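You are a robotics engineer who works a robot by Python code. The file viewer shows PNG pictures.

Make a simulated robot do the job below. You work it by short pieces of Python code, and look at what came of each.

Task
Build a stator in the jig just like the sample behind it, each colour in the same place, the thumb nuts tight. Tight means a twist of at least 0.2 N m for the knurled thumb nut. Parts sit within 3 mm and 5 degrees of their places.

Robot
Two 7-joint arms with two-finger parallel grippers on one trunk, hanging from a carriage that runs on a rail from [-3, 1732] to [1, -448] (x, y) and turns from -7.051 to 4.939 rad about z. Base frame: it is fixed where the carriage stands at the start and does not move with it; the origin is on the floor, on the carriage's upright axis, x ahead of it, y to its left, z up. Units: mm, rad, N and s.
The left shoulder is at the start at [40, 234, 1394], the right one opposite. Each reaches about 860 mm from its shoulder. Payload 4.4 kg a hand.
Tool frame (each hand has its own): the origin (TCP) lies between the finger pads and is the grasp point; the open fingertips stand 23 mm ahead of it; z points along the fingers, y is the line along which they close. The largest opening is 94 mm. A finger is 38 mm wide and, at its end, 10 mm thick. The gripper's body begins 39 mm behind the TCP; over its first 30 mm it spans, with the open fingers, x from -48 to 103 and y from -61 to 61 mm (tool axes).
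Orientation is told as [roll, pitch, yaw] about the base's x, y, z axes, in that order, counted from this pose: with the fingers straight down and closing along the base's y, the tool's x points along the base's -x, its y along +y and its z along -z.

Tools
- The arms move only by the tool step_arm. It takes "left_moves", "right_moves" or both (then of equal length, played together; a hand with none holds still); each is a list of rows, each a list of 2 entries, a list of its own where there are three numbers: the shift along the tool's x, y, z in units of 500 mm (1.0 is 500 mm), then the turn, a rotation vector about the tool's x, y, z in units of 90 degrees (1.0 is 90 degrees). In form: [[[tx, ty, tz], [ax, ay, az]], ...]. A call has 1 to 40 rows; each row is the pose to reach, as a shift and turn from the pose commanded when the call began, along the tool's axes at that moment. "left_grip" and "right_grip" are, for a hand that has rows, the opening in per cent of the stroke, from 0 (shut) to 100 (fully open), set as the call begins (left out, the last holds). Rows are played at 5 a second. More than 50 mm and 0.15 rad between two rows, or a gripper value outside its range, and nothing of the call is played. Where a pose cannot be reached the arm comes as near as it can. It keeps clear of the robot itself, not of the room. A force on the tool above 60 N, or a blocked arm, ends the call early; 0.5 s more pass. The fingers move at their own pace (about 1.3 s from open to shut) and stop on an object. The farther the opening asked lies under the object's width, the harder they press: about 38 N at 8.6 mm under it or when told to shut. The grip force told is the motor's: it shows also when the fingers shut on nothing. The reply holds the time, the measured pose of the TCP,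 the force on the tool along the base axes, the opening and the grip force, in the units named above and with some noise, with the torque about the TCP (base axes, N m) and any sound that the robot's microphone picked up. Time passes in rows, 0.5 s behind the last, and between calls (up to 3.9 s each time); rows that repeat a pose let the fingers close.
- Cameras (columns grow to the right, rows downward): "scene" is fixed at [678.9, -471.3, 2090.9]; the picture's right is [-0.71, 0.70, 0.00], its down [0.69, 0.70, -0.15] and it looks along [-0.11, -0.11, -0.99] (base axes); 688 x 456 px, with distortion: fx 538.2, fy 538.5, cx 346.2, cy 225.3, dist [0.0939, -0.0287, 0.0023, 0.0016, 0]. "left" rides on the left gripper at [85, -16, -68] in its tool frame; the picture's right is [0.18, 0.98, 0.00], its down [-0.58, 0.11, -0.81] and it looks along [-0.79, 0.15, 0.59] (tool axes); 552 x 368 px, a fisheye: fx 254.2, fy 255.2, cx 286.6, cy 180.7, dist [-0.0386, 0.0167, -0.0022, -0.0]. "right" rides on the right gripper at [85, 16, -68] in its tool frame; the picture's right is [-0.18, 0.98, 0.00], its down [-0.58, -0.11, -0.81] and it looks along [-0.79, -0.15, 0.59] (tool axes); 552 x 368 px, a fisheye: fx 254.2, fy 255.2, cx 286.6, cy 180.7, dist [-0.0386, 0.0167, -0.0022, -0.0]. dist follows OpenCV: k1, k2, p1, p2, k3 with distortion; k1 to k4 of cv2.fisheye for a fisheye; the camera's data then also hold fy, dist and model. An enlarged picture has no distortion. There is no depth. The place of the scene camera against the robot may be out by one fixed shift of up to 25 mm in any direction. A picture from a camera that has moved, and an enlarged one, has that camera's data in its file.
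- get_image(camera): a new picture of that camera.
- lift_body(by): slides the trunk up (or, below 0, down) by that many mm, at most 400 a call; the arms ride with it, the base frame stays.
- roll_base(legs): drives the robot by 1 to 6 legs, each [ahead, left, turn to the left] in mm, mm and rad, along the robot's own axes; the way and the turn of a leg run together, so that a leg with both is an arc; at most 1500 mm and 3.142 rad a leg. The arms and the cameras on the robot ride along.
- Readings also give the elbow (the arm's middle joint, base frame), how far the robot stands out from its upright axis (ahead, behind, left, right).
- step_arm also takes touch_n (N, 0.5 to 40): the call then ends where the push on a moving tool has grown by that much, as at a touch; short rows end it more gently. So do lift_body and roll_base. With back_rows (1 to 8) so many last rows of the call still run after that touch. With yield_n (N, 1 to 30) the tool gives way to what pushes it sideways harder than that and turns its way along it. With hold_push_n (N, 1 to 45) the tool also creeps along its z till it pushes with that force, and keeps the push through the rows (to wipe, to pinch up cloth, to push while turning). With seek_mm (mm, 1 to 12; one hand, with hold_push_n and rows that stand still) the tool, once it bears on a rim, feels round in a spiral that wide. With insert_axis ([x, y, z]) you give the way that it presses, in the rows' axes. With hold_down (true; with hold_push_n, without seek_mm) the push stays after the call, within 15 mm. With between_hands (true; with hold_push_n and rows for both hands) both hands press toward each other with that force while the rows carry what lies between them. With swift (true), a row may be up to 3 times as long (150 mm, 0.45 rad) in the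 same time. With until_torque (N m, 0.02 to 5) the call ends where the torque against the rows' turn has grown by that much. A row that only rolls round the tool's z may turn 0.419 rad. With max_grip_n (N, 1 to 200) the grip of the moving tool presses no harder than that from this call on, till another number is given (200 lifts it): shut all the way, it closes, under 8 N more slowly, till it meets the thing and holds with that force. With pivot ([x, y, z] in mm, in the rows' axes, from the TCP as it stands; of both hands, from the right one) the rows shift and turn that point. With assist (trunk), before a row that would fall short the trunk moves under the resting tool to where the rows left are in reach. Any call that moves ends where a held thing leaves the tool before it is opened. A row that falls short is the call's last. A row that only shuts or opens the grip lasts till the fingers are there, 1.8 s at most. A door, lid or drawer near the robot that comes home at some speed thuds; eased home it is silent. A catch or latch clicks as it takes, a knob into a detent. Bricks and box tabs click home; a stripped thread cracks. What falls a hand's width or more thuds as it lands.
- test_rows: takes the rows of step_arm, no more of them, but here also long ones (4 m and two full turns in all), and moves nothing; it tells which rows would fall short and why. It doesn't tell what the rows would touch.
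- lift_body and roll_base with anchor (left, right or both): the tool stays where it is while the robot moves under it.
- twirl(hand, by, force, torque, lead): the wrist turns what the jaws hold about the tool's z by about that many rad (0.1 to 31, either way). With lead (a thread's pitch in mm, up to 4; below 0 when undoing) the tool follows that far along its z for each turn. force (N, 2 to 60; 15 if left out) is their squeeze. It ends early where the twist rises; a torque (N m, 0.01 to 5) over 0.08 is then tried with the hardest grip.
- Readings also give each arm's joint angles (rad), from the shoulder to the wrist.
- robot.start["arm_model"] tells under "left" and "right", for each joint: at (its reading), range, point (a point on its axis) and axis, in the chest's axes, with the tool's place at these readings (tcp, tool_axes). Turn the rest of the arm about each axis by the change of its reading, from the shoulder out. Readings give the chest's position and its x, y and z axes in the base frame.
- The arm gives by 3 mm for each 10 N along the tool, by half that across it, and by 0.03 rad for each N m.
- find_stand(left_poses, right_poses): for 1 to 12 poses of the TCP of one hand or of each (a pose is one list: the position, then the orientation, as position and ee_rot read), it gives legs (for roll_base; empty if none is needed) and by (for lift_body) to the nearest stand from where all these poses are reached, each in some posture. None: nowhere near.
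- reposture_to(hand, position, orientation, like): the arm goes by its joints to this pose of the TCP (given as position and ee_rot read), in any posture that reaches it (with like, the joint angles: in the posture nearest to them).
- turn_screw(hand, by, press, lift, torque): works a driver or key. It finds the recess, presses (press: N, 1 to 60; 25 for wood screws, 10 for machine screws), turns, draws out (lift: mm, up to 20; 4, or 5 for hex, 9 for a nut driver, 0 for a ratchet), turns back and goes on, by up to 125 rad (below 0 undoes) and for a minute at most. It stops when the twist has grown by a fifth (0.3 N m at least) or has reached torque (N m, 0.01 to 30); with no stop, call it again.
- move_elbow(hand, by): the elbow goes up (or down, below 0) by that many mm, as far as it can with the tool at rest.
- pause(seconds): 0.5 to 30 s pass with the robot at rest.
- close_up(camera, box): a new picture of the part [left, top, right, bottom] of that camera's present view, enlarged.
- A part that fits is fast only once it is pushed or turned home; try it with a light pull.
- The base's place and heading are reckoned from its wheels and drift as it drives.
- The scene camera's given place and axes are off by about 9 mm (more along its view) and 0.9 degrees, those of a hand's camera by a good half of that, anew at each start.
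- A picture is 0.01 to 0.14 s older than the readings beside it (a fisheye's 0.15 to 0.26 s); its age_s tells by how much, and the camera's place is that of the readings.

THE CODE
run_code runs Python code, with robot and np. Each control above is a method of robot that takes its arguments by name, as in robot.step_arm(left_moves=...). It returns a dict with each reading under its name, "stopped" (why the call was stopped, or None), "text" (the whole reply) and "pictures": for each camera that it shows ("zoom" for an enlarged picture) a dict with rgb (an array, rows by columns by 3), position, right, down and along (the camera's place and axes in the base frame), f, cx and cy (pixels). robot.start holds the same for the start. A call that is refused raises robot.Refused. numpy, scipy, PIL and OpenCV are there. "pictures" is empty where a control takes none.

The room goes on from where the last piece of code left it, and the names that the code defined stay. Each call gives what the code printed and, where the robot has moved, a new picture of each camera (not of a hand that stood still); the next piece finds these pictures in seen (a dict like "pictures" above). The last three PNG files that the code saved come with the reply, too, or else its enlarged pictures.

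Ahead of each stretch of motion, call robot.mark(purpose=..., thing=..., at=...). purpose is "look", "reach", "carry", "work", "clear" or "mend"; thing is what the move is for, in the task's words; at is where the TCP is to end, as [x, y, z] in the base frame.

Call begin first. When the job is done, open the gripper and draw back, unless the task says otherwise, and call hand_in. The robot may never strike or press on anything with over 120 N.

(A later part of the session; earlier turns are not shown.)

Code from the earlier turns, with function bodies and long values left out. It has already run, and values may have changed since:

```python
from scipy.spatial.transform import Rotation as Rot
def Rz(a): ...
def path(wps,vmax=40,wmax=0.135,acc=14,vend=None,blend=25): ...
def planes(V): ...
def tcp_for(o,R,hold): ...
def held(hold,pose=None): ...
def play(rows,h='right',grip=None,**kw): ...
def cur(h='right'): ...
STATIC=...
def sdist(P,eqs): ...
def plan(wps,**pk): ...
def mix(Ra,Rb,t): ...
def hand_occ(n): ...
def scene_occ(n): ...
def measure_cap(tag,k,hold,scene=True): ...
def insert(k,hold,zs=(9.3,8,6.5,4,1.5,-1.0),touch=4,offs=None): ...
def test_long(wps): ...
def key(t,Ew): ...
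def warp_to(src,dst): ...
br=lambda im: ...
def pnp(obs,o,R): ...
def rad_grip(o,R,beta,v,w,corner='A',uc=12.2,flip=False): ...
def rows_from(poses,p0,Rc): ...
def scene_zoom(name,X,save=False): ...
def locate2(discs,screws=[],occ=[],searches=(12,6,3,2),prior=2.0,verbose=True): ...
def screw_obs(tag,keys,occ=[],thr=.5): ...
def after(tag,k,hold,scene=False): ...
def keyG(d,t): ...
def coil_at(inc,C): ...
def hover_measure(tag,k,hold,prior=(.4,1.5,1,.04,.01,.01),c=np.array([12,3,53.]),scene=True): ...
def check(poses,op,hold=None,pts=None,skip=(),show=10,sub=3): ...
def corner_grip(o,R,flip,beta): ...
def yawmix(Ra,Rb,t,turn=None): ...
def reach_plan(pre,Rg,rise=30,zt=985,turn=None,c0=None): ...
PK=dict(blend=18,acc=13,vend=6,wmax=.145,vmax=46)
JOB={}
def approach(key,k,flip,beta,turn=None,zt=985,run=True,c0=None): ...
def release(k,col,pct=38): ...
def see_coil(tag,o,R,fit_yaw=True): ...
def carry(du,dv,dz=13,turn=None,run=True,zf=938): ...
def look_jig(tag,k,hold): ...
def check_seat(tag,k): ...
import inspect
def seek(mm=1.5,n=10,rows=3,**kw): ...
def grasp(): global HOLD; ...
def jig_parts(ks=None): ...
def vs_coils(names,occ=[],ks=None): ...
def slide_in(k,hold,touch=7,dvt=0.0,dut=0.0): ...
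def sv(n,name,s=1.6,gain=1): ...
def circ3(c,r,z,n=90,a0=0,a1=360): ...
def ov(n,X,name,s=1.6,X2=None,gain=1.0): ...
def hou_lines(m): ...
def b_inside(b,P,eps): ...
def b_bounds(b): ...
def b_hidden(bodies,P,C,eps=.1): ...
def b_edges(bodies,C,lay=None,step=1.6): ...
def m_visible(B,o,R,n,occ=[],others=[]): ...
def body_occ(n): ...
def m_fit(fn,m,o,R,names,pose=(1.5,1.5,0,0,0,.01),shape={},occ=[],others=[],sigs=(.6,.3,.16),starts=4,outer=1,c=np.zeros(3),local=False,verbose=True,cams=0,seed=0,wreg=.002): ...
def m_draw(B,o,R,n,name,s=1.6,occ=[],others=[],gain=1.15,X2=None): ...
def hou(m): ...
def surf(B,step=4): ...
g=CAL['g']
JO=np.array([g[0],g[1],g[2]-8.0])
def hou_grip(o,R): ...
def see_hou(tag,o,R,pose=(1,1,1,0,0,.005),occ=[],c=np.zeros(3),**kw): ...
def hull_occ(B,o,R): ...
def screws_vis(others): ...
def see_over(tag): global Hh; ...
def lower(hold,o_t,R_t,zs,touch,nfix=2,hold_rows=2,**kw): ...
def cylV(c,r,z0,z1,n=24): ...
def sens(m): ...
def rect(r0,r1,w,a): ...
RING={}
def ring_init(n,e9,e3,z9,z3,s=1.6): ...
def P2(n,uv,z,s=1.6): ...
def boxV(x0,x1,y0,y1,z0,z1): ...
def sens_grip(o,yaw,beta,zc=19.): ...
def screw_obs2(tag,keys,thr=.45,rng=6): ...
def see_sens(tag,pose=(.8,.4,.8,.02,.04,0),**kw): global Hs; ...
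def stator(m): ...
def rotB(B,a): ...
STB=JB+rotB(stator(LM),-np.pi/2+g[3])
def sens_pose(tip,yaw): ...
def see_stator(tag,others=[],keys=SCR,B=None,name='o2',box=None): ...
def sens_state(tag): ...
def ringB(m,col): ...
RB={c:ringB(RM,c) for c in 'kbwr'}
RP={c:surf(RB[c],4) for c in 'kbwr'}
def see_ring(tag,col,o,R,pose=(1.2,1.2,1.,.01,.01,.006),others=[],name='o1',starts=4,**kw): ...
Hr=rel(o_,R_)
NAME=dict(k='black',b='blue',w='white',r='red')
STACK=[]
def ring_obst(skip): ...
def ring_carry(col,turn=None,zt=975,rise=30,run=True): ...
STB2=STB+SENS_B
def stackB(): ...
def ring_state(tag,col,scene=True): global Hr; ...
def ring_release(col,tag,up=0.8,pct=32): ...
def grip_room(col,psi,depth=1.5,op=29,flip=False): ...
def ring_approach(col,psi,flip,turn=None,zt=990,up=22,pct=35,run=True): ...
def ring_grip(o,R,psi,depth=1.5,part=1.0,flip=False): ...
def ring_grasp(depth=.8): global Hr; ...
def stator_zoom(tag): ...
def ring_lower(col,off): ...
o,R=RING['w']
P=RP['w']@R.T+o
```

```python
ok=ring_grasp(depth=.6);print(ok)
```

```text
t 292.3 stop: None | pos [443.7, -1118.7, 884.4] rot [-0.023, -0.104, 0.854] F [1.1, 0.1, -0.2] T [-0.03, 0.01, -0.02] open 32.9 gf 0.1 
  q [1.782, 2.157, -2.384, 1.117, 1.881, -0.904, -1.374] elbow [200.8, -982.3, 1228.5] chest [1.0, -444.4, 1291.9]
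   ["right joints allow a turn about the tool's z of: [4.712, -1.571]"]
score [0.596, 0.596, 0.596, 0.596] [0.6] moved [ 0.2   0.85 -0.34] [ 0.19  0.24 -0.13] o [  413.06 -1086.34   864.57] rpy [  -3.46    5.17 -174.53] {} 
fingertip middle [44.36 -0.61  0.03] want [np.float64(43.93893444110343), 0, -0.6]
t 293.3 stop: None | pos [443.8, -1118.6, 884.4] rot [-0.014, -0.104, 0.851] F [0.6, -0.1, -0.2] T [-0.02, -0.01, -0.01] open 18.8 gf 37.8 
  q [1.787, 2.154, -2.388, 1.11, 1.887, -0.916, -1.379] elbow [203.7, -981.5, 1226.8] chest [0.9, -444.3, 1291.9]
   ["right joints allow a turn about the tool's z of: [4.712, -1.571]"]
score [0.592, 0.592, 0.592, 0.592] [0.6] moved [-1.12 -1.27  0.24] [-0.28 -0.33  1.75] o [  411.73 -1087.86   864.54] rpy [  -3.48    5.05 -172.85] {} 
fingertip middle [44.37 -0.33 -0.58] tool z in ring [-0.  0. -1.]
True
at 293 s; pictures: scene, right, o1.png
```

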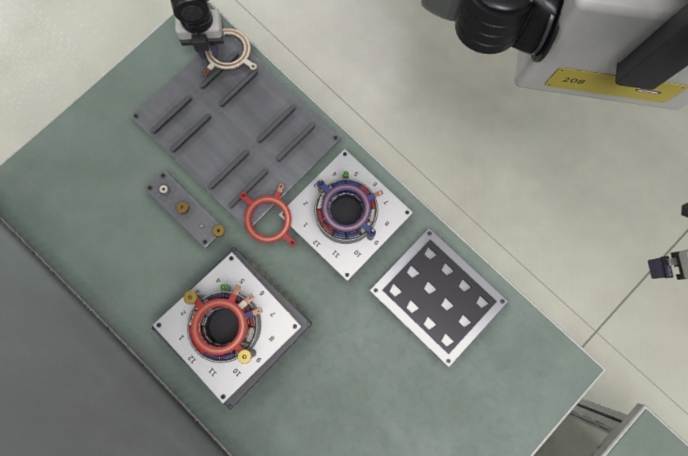

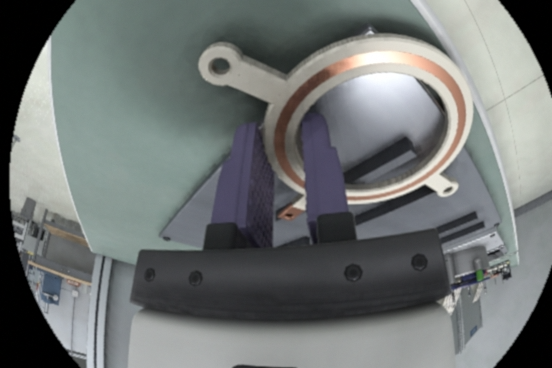

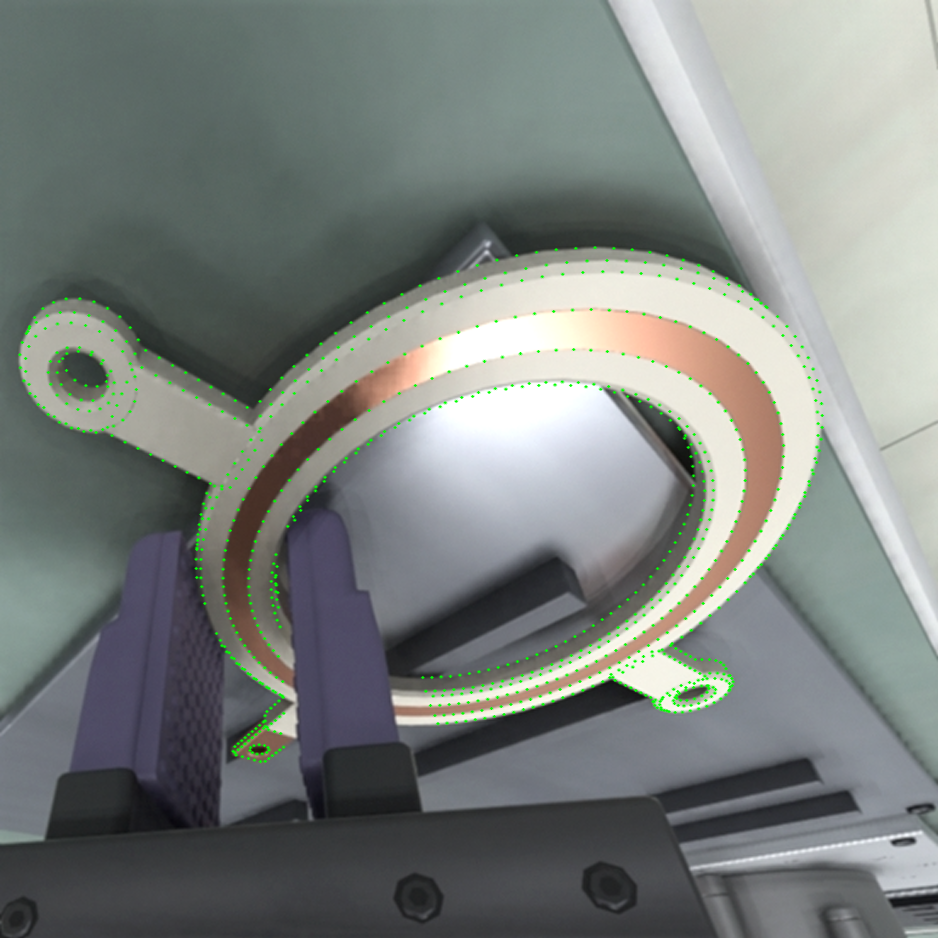

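```python
if ring_carry('w',turn=173,zt=976,rise=40):
    oj,Rt=ring_state('wq1','w')
```

```text
clear: {'load/stud3': '6.9@27.0', 'load/stud9': '6.9@27.0'} of 27
every row is in reach
t 299.7 stop: None | pos [473.5, -572.7, 981.6] rot [-0.002, -0.005, -2.425] F [-0.3, 0.1, -0.9] T [0.02, 0.02, 0.04] open 18.4 gf 38.5 
  q [1.22, 1.438, -1.716, 2.309, 1.196, -1.25, -2.321] elbow [434.2, -875.4, 1256.7] chest [1.0, -444.0, 1290.5]
   ["right joints allow a turn about the tool's z of: [5.236, -0.698]"]
  j78 score 0.70 shift mm [0.1  0.98]
  tray7 score 0.69 shift mm [-0.64  0.8 ]
  ringplate score 0.55 shift mm [0.09 0.05]
station [ 0.17  0.41 -0.76 -2.88  0.12 -0.76] +- [0.2  0.22 0.19] n [] 3 med 0.11
score [0.634, 0.634, 0.634] [0.63] moved [ 0.02 -0.11 -0.02] [-0.03  0.02  0.02] o [ 502.46 -605.84  961.71] rpy [-0.26  0.23 -0.29] {} 
score [0.499, 0.499, 0.498, 0.498] [0.51] moved [ 0.14 -0.17  1.61] [ 0.    0.   -0.06] o [ 501.22 -606.91  864.67] rpy [ 0.    0.   -0.06] {} 
ring vs jig [ 1.23  1.08 97.04] deg [-0.26  0.23 -0.27] ear9 [ 1.6   1.07 96.69] ear3 [ 0.87  1.08 97.39]
score [0.646, 0.646] [0.65] moved [ 0.37 -0.25  0.  ] [0.   0.   0.04] o [ 502.68 -605.92  960.1 ] rpy [-0.26  0.23 -0.19] {} 
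scene: ear9 [ 1.91  0.82 96.69] ear3 [ 1.3   0.83 97.39]
at 300 s; pictures: scene, right, o1.png, o2.png, o3.png
```

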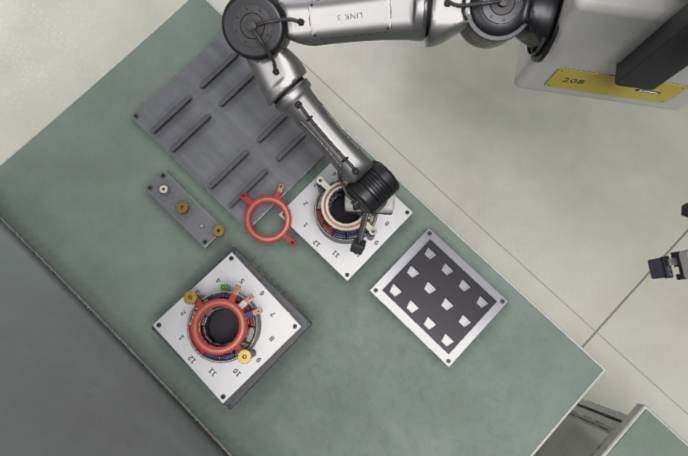

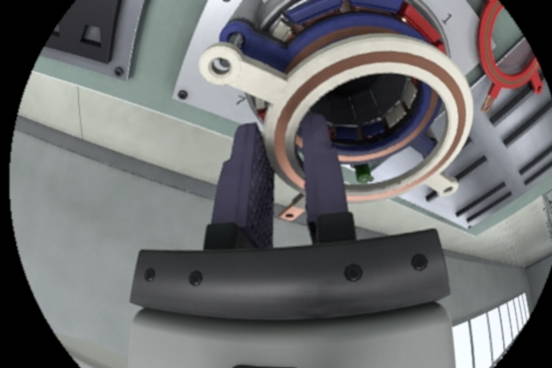

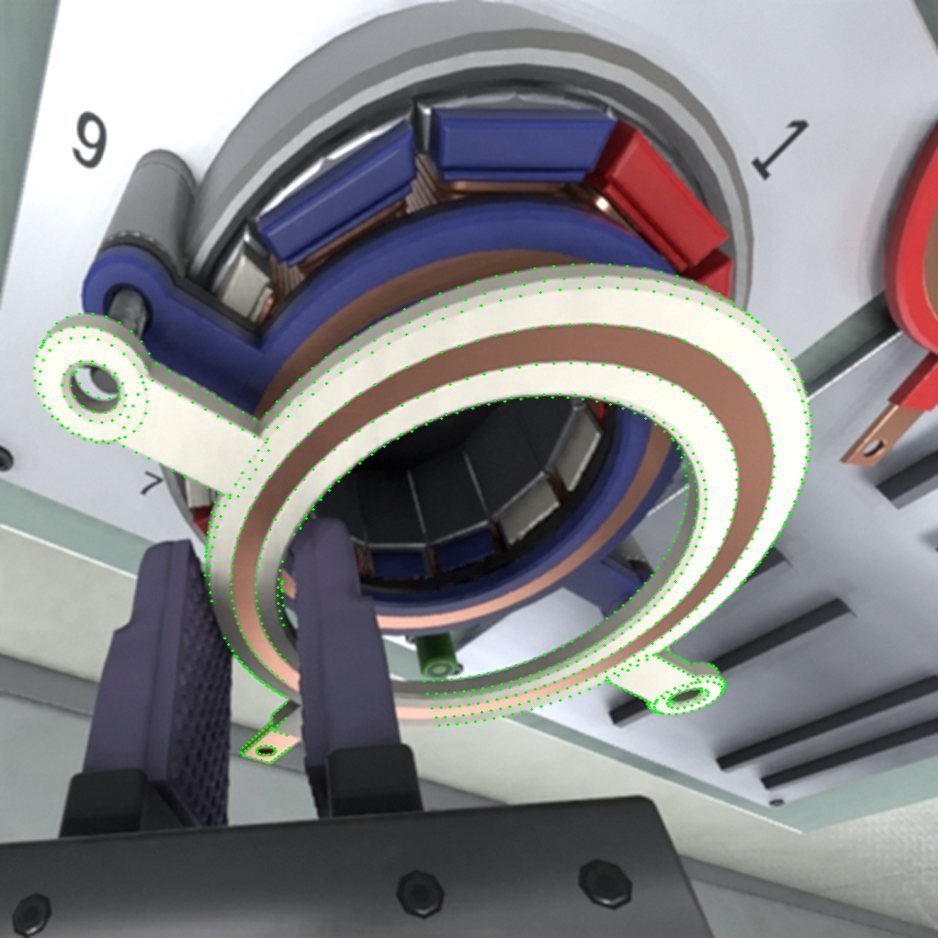

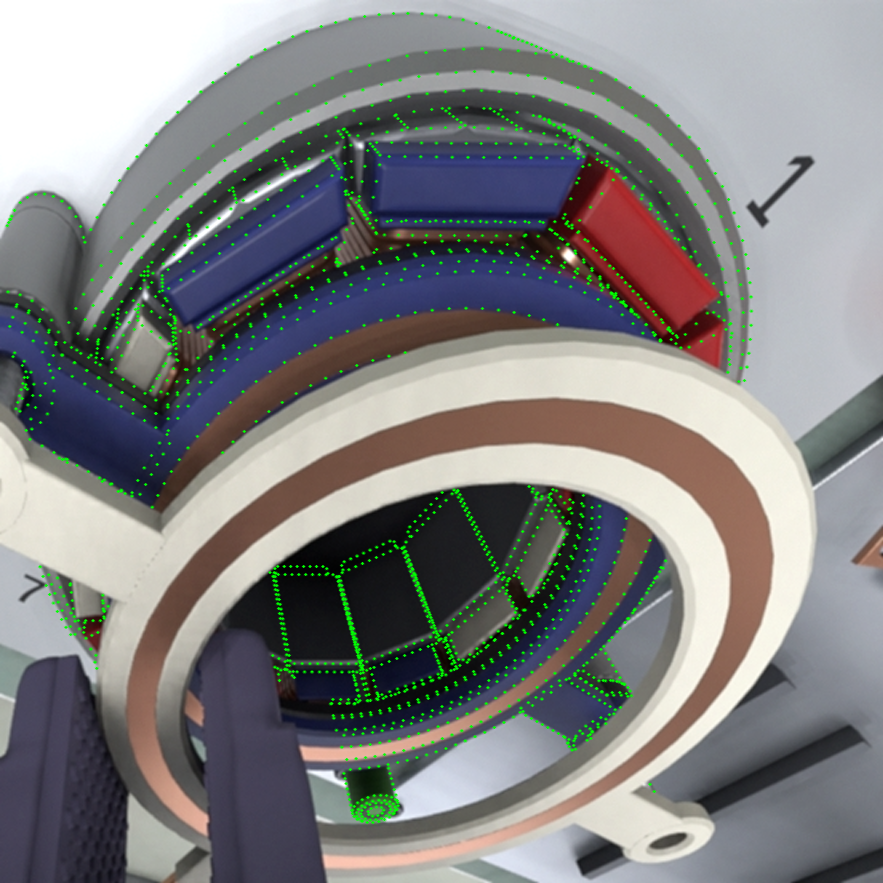

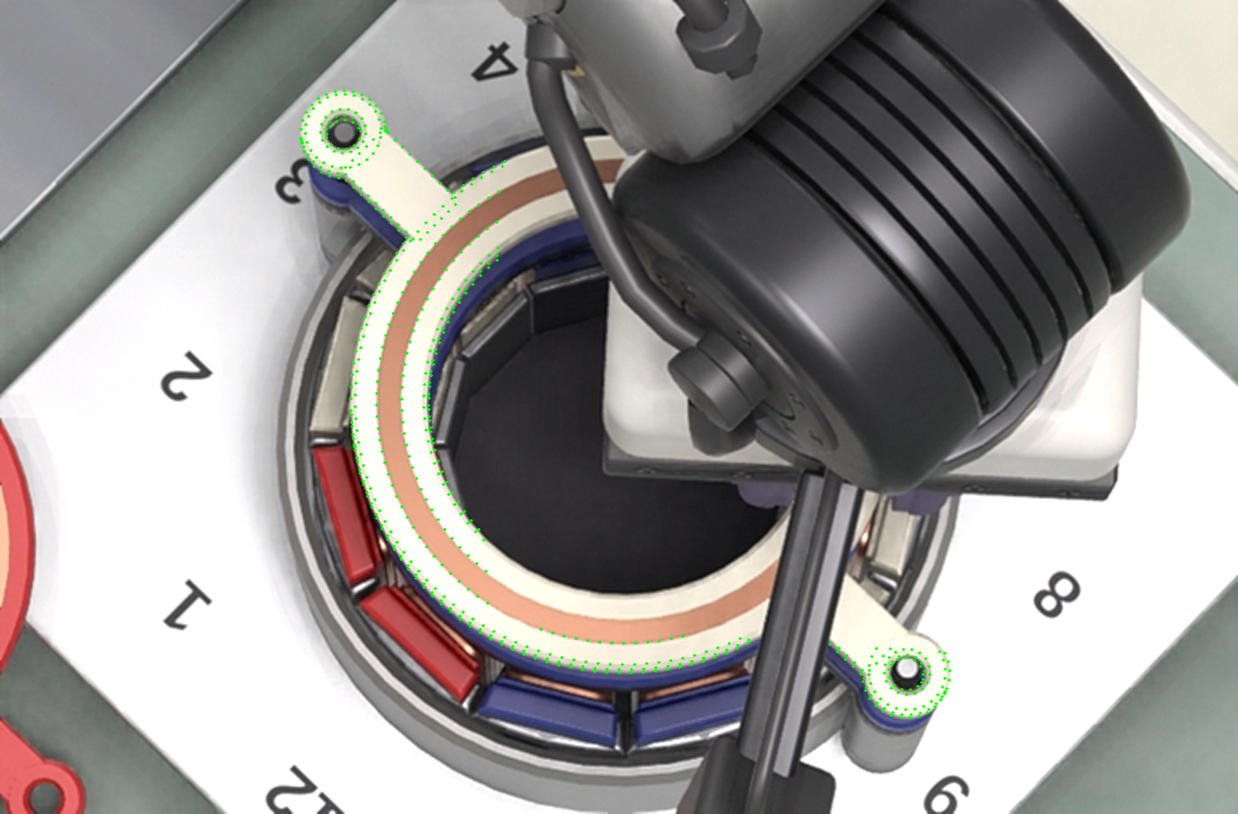

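```python
def ring_lower(col,off):
    z=59.3+5.7*len(STACK);robot.mark(purpose='carry',thing=NAME[col]+' bus ring down the studs',at=tcp_for(oj+[0,0,z],Rt,Hr)[0].tolist());z0=held(Hr)[0][2]-oj[2]
    zs=[z0-(z0-96.5)*.15,z0-(z0-96.5)*.55]+([96.8] if z0>99 else [])+[95.2,93.2,90.5];n=int(np.ceil((90.5-z-3.5)/5));zs+=list(np.linspace(90.5,z+3.5,n+1)[1:])+[z+1.3,z]
    return lower(Hr,oj+np.r_[off,0],Rt,zs,5,hold_rows=1)
def stackB():
    B=list(STB2)
    for i,c in enumerate(STACK):
        z=59.3+5.7*i
        for b in RB[c]: B.append((b[0],b[1],[(r,q+z) for r,q in b[2]]) if b[0]!='box' else ('box',b[1],b[2]+z,b[3]+z))
    return B
ring_lower('w',[-.18,.12]);oj,Rt=ring_state('wq2','w',scene=True)
```

```text
t 302.4 stop: None | pos [470.9, -573.6, 955.2] rot [-0.001, 0.003, -2.417] F [-0.5, -0.6, 0.3] T [0.0, 0.04, 0.02] open 18.4 gf 38.1 
  q [1.166, 1.414, -1.742, 2.276, 1.127, -1.187, -2.311] elbow [438.7, -870.5, 1250.6] chest [1.0, -444.0, 1290.5]
   ["right joints allow a turn about the tool's z of: [5.236, -0.698]"]
  j78 score 0.70 shift mm [0.95 1.06]
  tray7 score 0.67 shift mm [0.58 0.9 ]
station [-0.44  1.18 -1.37 -0.04 -0.03  0.04] +- [0.39 0.21 0.41] n [] 2 med 0.04
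score [0.658, 0.658, 0.658] [0.66] moved [-0.01 -0.02 -0.06] [ 0.02  0.02 -0.02] o [ 500.77 -606.11  933.82] rpy [ 0.16 -0.02  0.18] {} 
score [0.545, 0.545, 0.545, 0.545] [0.55] moved [-0.37  0.05 -0.29] [ 0.    0.   -0.05] o [ 500.71 -606.7   862.77] rpy [ 0.    0.   -0.05] {} 
ring vs jig [ 0.05  0.59 71.05] deg [ 0.16 -0.02  0.2 ] ear9 [-0.22  0.59 71.27] ear3 [ 0.33  0.59 70.83]
score [0.645, 0.645] [0.65] moved [ 0.28 -0.06  0.  ] [0.   0.   0.01] o [ 501.42 -606.22  934.11] rpy [ 0.16 -0.02  0.25] {} 
scene: ear9 [ 0.05  0.53 71.27] ear3 [ 0.63  0.53 70.83]
at 302 s; pictures: scene, right, o1.png, o2.png, o3.png
```

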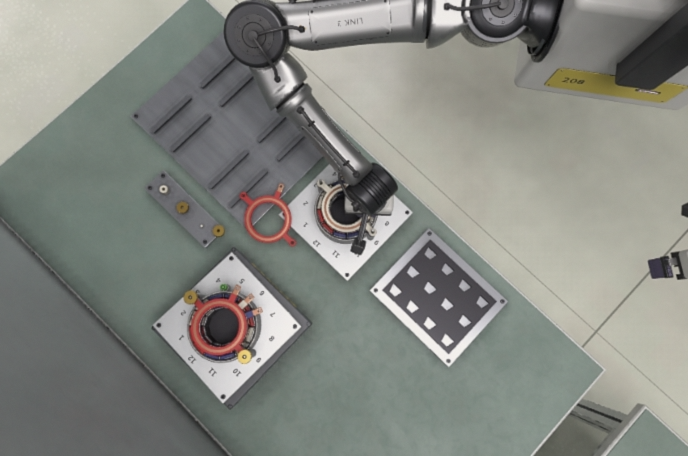

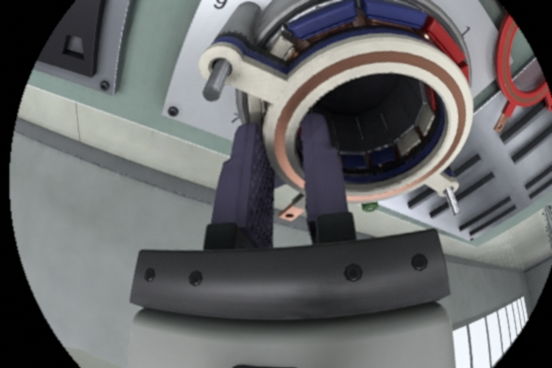

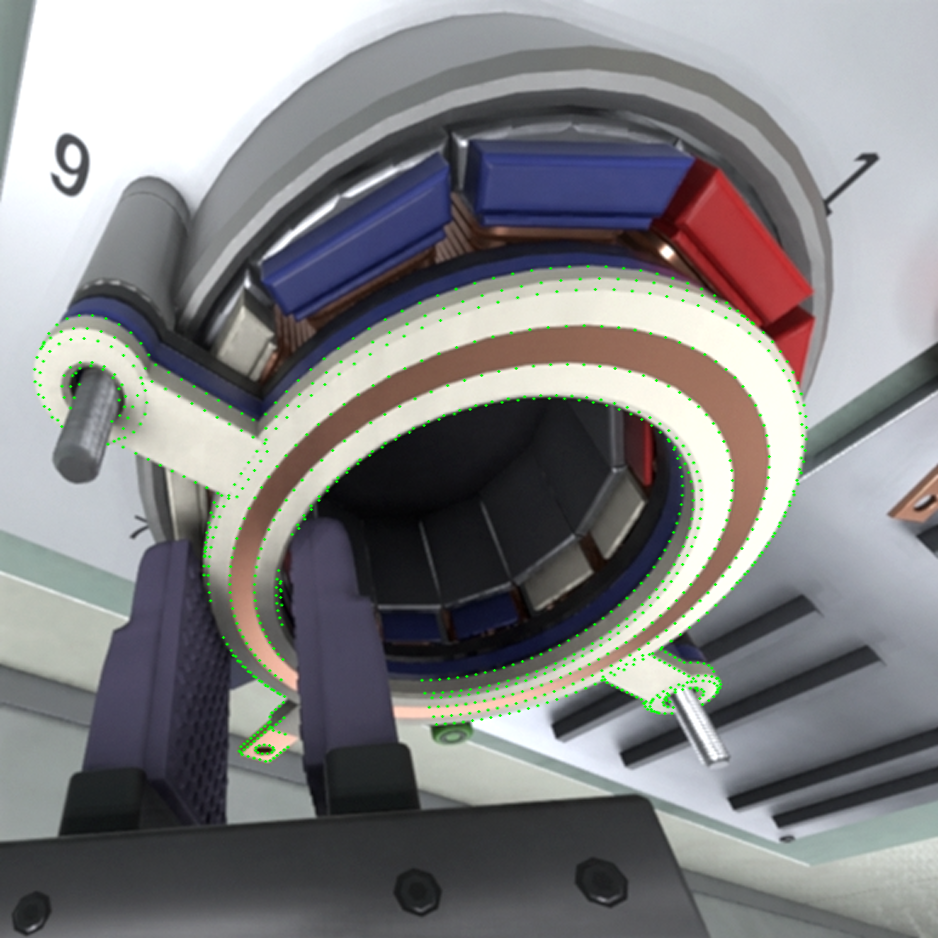

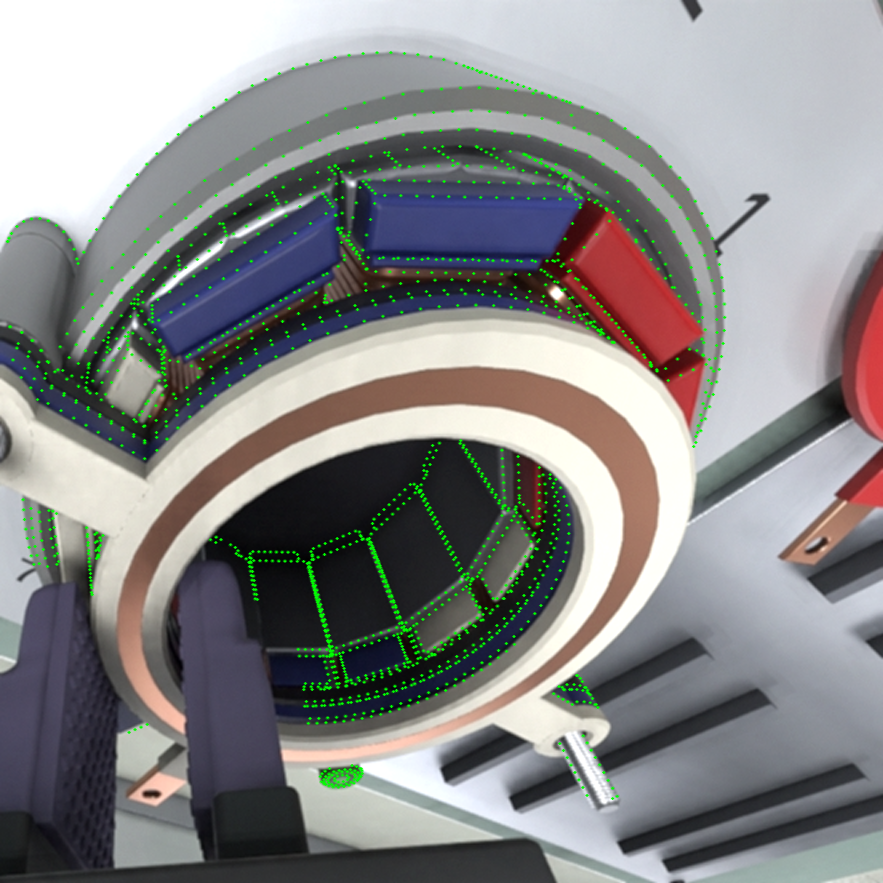

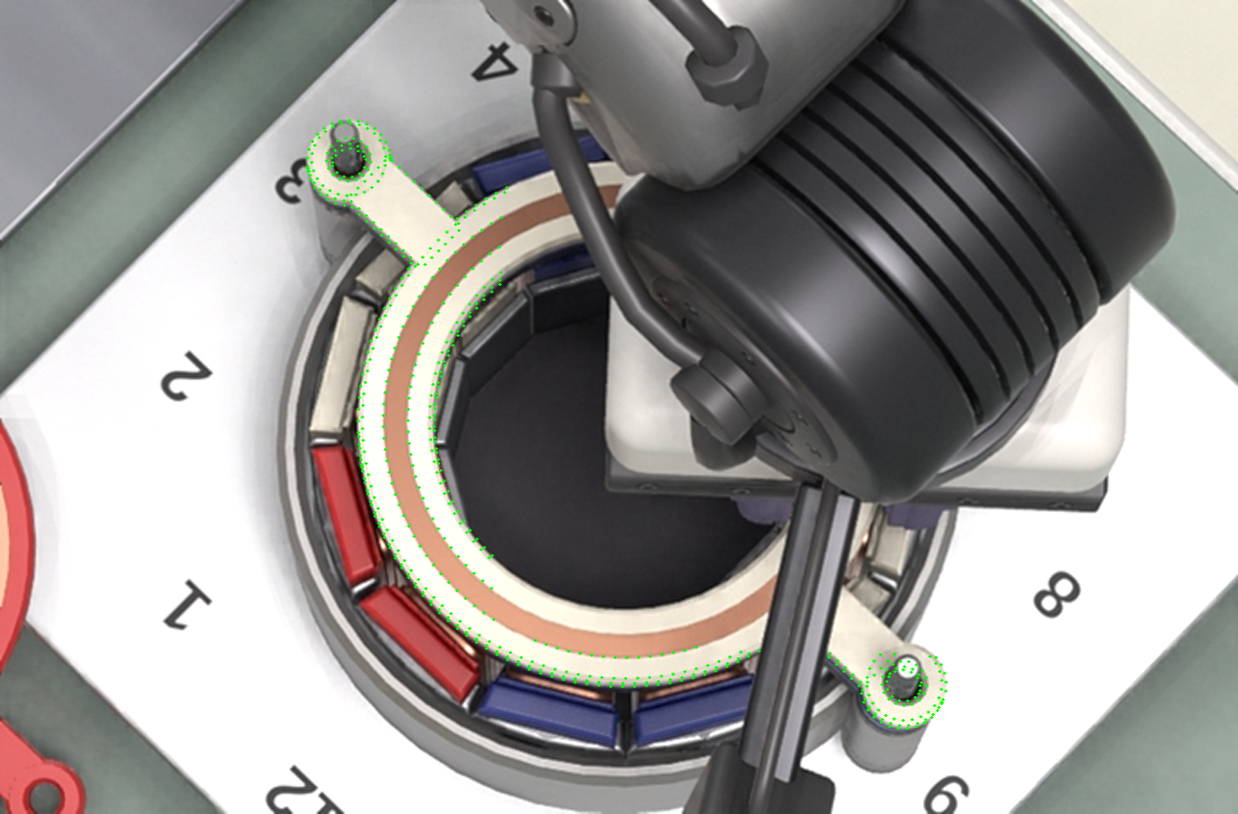

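```python
exec(inspect.getsource(ring_release).replace("z=58.65+5*len(STACK)","z=59.3+5.7*len(STACK)") if False else '''
def ring_release(col,tag,up=0.3,pct=32):
    robot.mark(purpose='clear',thing=NAME[col]+' bus ring',at=(cur()[0]+[0,0,45]).tolist());p0,Rt=cur()
    r=play(rows_from([(p0+[0,0,up],Rt)]*3,p0,Rt),grip=pct)
    z=59.3+5.7*len(STACK);stator_zoom(tag+'c');B=stackB();ot=[(RB[col],JO+[0,0,z],Rz(g[3]))]
    so=screw_obs(tag,screws_vis(ot))
    if so: locate2([],so,searches=(2,),prior=1.5)
    oj,Rj,_=m_fit(lambda m:B,{},JO,np.eye(3),[tag+'c'],pose=(.8,.8,.8,0,0,.003),others=ot,starts=4)
    o_,R_=see_ring(tag+'r',col,oj+[0,0,z],Rj,pose=(.5,.5,1.2,.008,.008,.005),others=[(STB[-5:-1],oj,Rj)],starts=4,name='o2');print('seat',o_-oj,'nominal z',z,'deg',np.degrees(Rot.from_matrix(R_@Rj.T).as_rotvec()))
    STACK.append(col);RING[col]=(JO+[0,0,z],Rz(g[3]))
''')
ring_release('w','wr1')
o,R=RING['r'];scene_zoom('sRe2',o);o,R,_=m_fit(lambda m:RB['r'],{},o,R,['sRe2','rr1','rr2'],pose=(.7,.7,1,.01,.01,.005),starts=2,wreg=.001,cams=.5);RING['r']=(o,R);ring_obst(None)
for psi in(232,236,240): print(psi,grip_room('r',psi,depth=.8,op=32))
JOB['turn2']=None
ring_approach('r',236,False,up=24)
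```

```text
t 303.6 stop: None | pos [470.9, -573.6, 955.2] rot [-0.001, 0.003, -2.417] F [-0.3, -0.7, -0.9] T [0.05, 0.0, -0.02] open 30.6 gf 0.1 
  q [1.166, 1.414, -1.742, 2.276, 1.127, -1.185, -2.311] elbow [438.7, -870.5, 1250.6] chest [1.0, -444.0, 1290.5]
   ["right joints allow a turn about the tool's z of: [5.236, -0.698]"]
  j78 score 0.70 shift mm [0.95 1.09]
  tray7 score 0.69 shift mm [0.58 0.9 ]
station [-0.45  1.18 -1.39 -0.01 -0.03  0.07] +- [0.39 0.21 0.41] n [] 2 med 0.04
score [0.55, 0.55, 0.55, 0.55] [0.55] moved [-0.37  0.07 -0.42] [ 0.    0.   -0.07] o [ 500.71 -606.68  862.65] rpy [ 0.    0.   -0.07] {} 
score [0.646, 0.646, 0.646, 0.646] [0.65] moved [-0.01  0.65  0.18] [-0.06 -0.13  0.14] o [ 500.7  -606.03  933.52] rpy [-0.06 -0.13  0.07] {} 
seat [-0.01  0.65 70.88] nominal z 70.7 deg [-0.06 -0.13  0.14]
score [0.575, 0.575] [0.63 0.55 0.55] moved [ 0.07 -0.03  0.06] [ 0.04  0.05 -0.04] o [ 635.27 -725.83  863.31] rpy [-3.84  7.67 -0.08] {} [[0.37, 0.15, -0.0], [0.02, 0.2, -0.02], [-0.29, -0.29, 0.14]]
232 [(5.7, 'ringplate'), (9.1, 'Rr6'), (9.8, 'Rr7')]
236 [(5.4, 'ringplate'), (8.9, 'rib01'), (10.2, 'Rr4')]
240 [(5.1, 'ringplate'), (5.9, 'Rr4'), (7.6, 'rib01')]
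[ 614.55 -761.35  888.16] [  7.47  -4.22 145.9 ] -> [ 477.3  -643.71  956.14] [  0.     0.   146.04]
clear: {} of 14
every row is in reach
every row is in reach
t 307.4 stop: None | pos [617.1, -761.4, 913.9] rot [0.131, -0.071, 2.544] F [-1.3, -0.9, -0.8] T [-0.03, 0.01, 0.0] open 32.3 gf 0.1 
  q [1.065, 1.51, -1.676, 1.583, 1.562, -1.108, -1.874] elbow [414.9, -894.4, 1261.2] chest [1.0, -444.0, 1290.5]
   ["right joints allow a turn about the tool's z of: [4.887, -1.047]"]
  ringplate score 0.69 shift mm [ 1.24 -0.06]
station [ 0.34  0.97 -0.31  0.03 -0.06 -0.15] +- [1.38 0.43 0.6 ] n [] 1 med 0.02
score [0.557, 0.557, 0.557, 0.557] [0.56] moved [1.09 0.48 1.05] [ 0.17 -0.16 -0.02] o [ 636.36 -725.34  864.36] rpy [-3.67  7.52 -0.08] {}
at 307 s; pictures: scene, right, o2.png, o1.png
```

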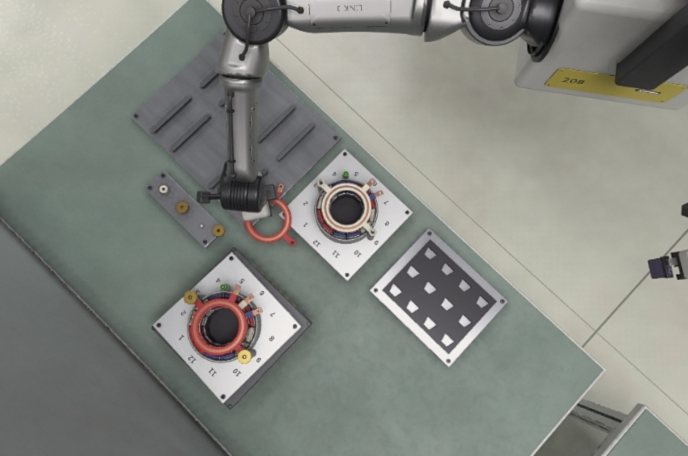

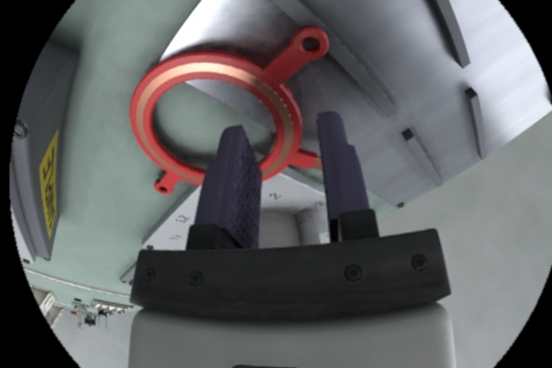

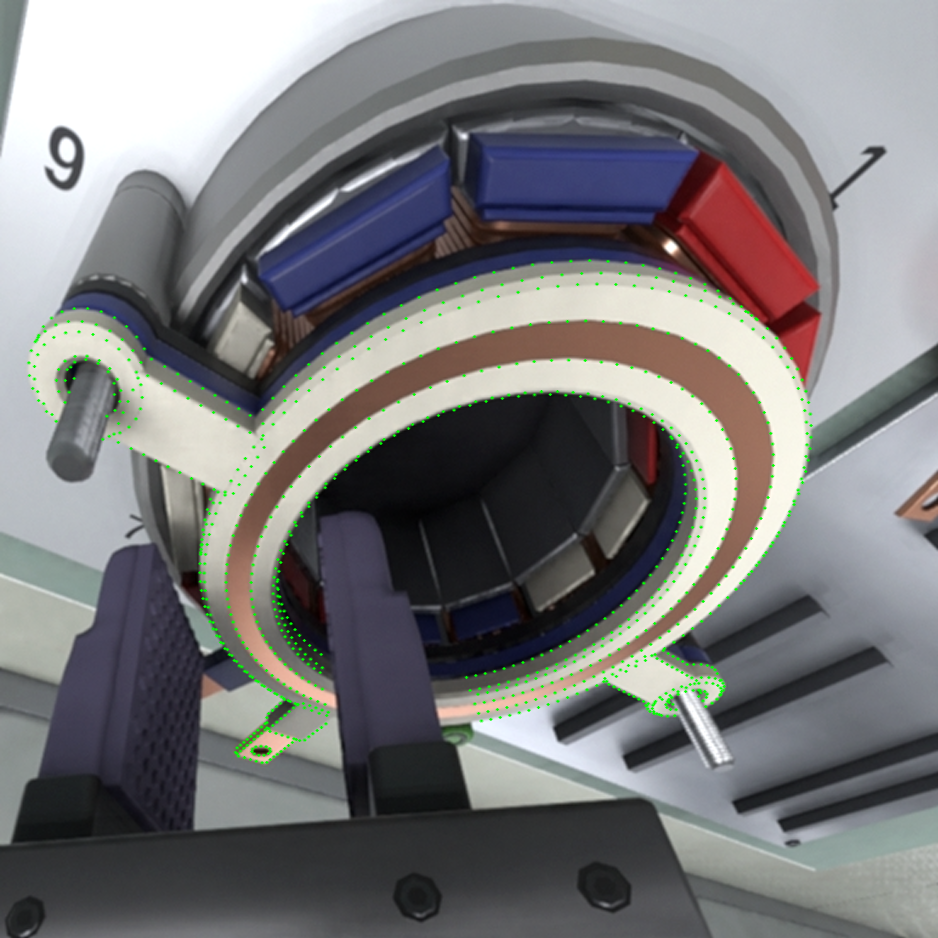

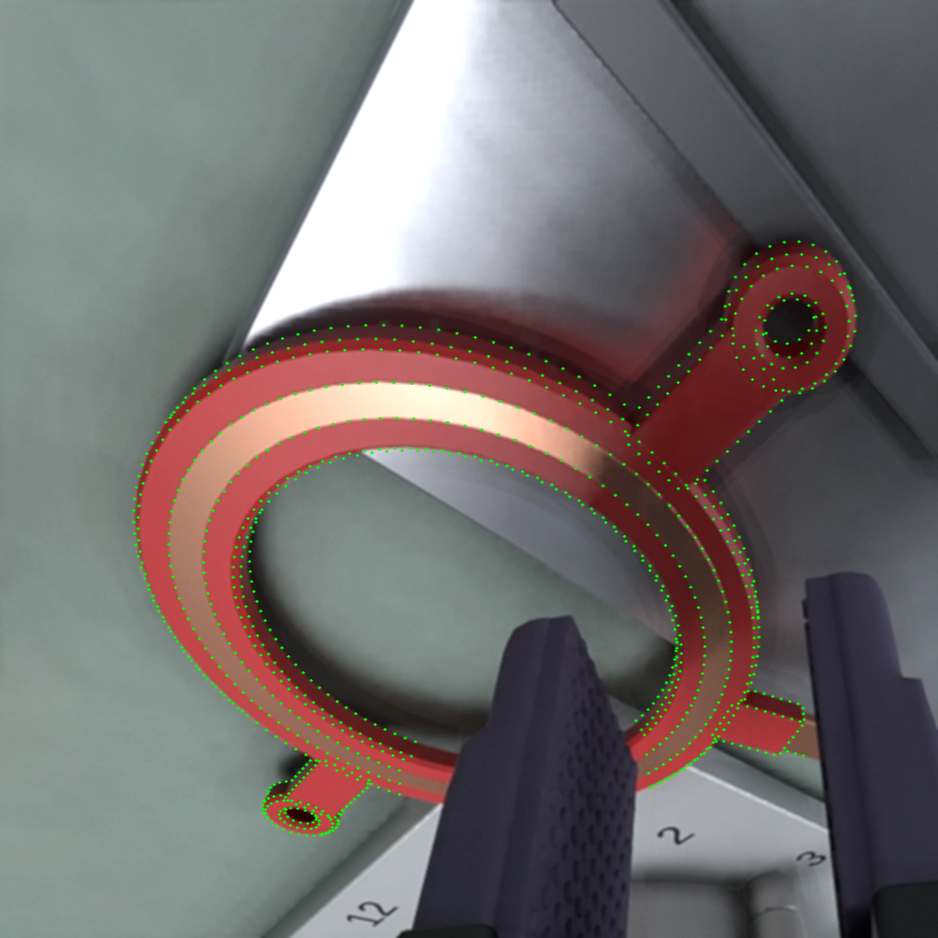

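```python
def ring_carry(col,turn=None,zt=975,rise=30,run=True,hv=8.5):
    ring_obst(col);c0=cur();oh,Rh=held(Hr,c0);tg=JO+[0,0,95+hv];Rt=Rz(g[3])
    keys=[(oh+[0,0,rise],0),(np.r_[(oh+(tg-oh)*.1)[:2],zt-14],.3)]+[(np.r_[(oh+(tg-oh)*t)[:2],z],s) for t,z,s in((.35,zt,.6),(.8,zt,1),(1,zt-4,1))]+[(tg,1)]
    a0=np.arctan2(Rh[1,0],Rh[0,0]);da=(g[3]-a0+np.pi)%(2*np.pi)-np.pi;tv=Rot.from_matrix(Rz(-a0)@Rh).as_rotvec()
    wp=[tcp_for(q,Rz(a0+da*s)@Rot.from_rotvec(tv*max(0,1-2*s)).as_matrix(),Hr) for q,s in keys]
    poses=[c0]+path([c0]+wp,**dict(PK,vend=5,vmax=40,acc=10));a=check(poses[2:],20,Hr,pts=RP[col][::2],show=12);rows=rows_from(poses[1:],*c0);t=robot.test_rows(right_moves=rows)['text'];print(t)
    if run and a>4 and 'short' not in t:
        robot.mark(purpose='carry',thing=NAME[col]+' bus ring to the studs',at=wp[-1][0].tolist());play(rows+[rows[-1]]*2);return True
if ring_grasp(depth=.8):
    if ring_carry('r',zt=976,rise=50):
        oj,Rt=ring_state('rq1','r')
```

```text
t 309.0 stop: None | pos [615.5, -759.9, 888.6] rot [0.131, -0.071, 2.544] F [-0.3, -0.7, -0.4] T [0.06, 0.01, -0.01] open 32.3 gf 0.1 
  q [1.023, 1.475, -1.695, 1.548, 1.562, -1.047, -1.874] elbow [419.9, -892.2, 1252.5] chest [1.0, -444.0, 1290.5]
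   ["right joints allow a turn about the tool's z of: [4.887, -1.047]"]
score [0.543, 0.543, 0.543, 0.543] [0.55] moved [-0.32  0.06 -0.81] [ 0.24 -0.05  0.08] o [ 634.93 -726.11  863.62] rpy [-3.64  7.69 -0.07] {} 
fingertip middle [43.92  0.16  0.21] want [np.float64(43.93893444110343), 0, -0.8]
t 309.8 stop: None | pos [615.5, -759.9, 888.3] rot [0.131, -0.071, 2.544] F [0.7, -0.2, -0.6] T [0.04, 0.03, -0.02] open 17.7 gf 37.6 
  q [1.023, 1.475, -1.695, 1.548, 1.562, -1.045, -1.874] elbow [419.9, -892.2, 1252.5] chest [1.0, -444.1, 1290.5]
   ["right joints allow a turn about the tool's z of: [4.887, -1.047]"]
score [0.545, 0.545, 0.545, 0.545] [0.55] moved [ 0.28 -0.65  0.79] [-0.05 -0.14 -0.85] o [ 635.15 -726.76  864.17] rpy [-3.69  7.52 -0.93] {} 
fingertip middle [43.44  0.28 -0.49] tool z in ring [-0.   -0.01 -1.  ]
clear: {'load/stud3': '8.4@10.0', 'load/stud9': '8.4@10.0'} of 10
every row is in reach
t 312.7 stop: None | pos [476.9, -642.1, 985.4] rot [0.001, 0.002, 2.565] F [0.4, 0.2, -0.2] T [-0.02, 0.01, -0.01] open 17.6 gf 37.8 
  q [1.023, 1.642, -1.559, 2.309, 1.218, -1.159, -1.222] elbow [382.1, -924.3, 1291.4] chest [1.0, -444.0, 1290.5]
   ["right joints allow a turn about the tool's z of: [4.189, -1.745]"]
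  j45 score 0.71 shift mm [1.52 0.79]
  j1011 score 0.77 shift mm [0.43 1.08]
  tray10 score 0.74 shift mm [0.59 1.45]
  ringplate score 0.70 shift mm [1.95 0.18]
  trayfar score 0.66 shift mm [0.98 2.11]
station [ 0.76  0.97 -1.48 -1.33 -0.28 -1.31] +- [0.21 0.14 0.13] n [] 5 med 0.13
score [0.584, 0.584, 0.584] [0.58] moved [0.12 0.07 0.05] [-0.01 -0.03 -0.04] o [ 500.38 -606.25  964.87] rpy [ 0.1  -0.15  0.16] {} 
score [0.484, 0.484, 0.484, 0.484] [0.49] moved [0.03 0.06 0.97] [0.   0.   0.08] o [ 501.11 -606.69  864.03] rpy [0.   0.   0.08] {} 
ring vs jig [ -0.72   0.44 100.83] deg [ 0.1  -0.15  0.04] ear9 [ -0.78   0.44 100.96] ear3 [ -0.66   0.44 100.7 ]
score [0.664, 0.664] [0.67] moved [ 0.38 -0.41  0.  ] [0.   0.   0.32] o [ 500.74 -606.71  963.9 ] rpy [ 0.1  -0.15  0.4 ] {} 
scene: ear9 [ -0.84   0.03 100.96] ear3 [  0.16   0.04 100.7 ]
at 313 s; pictures: scene, right, o1.png, o2.png, o3.png
```

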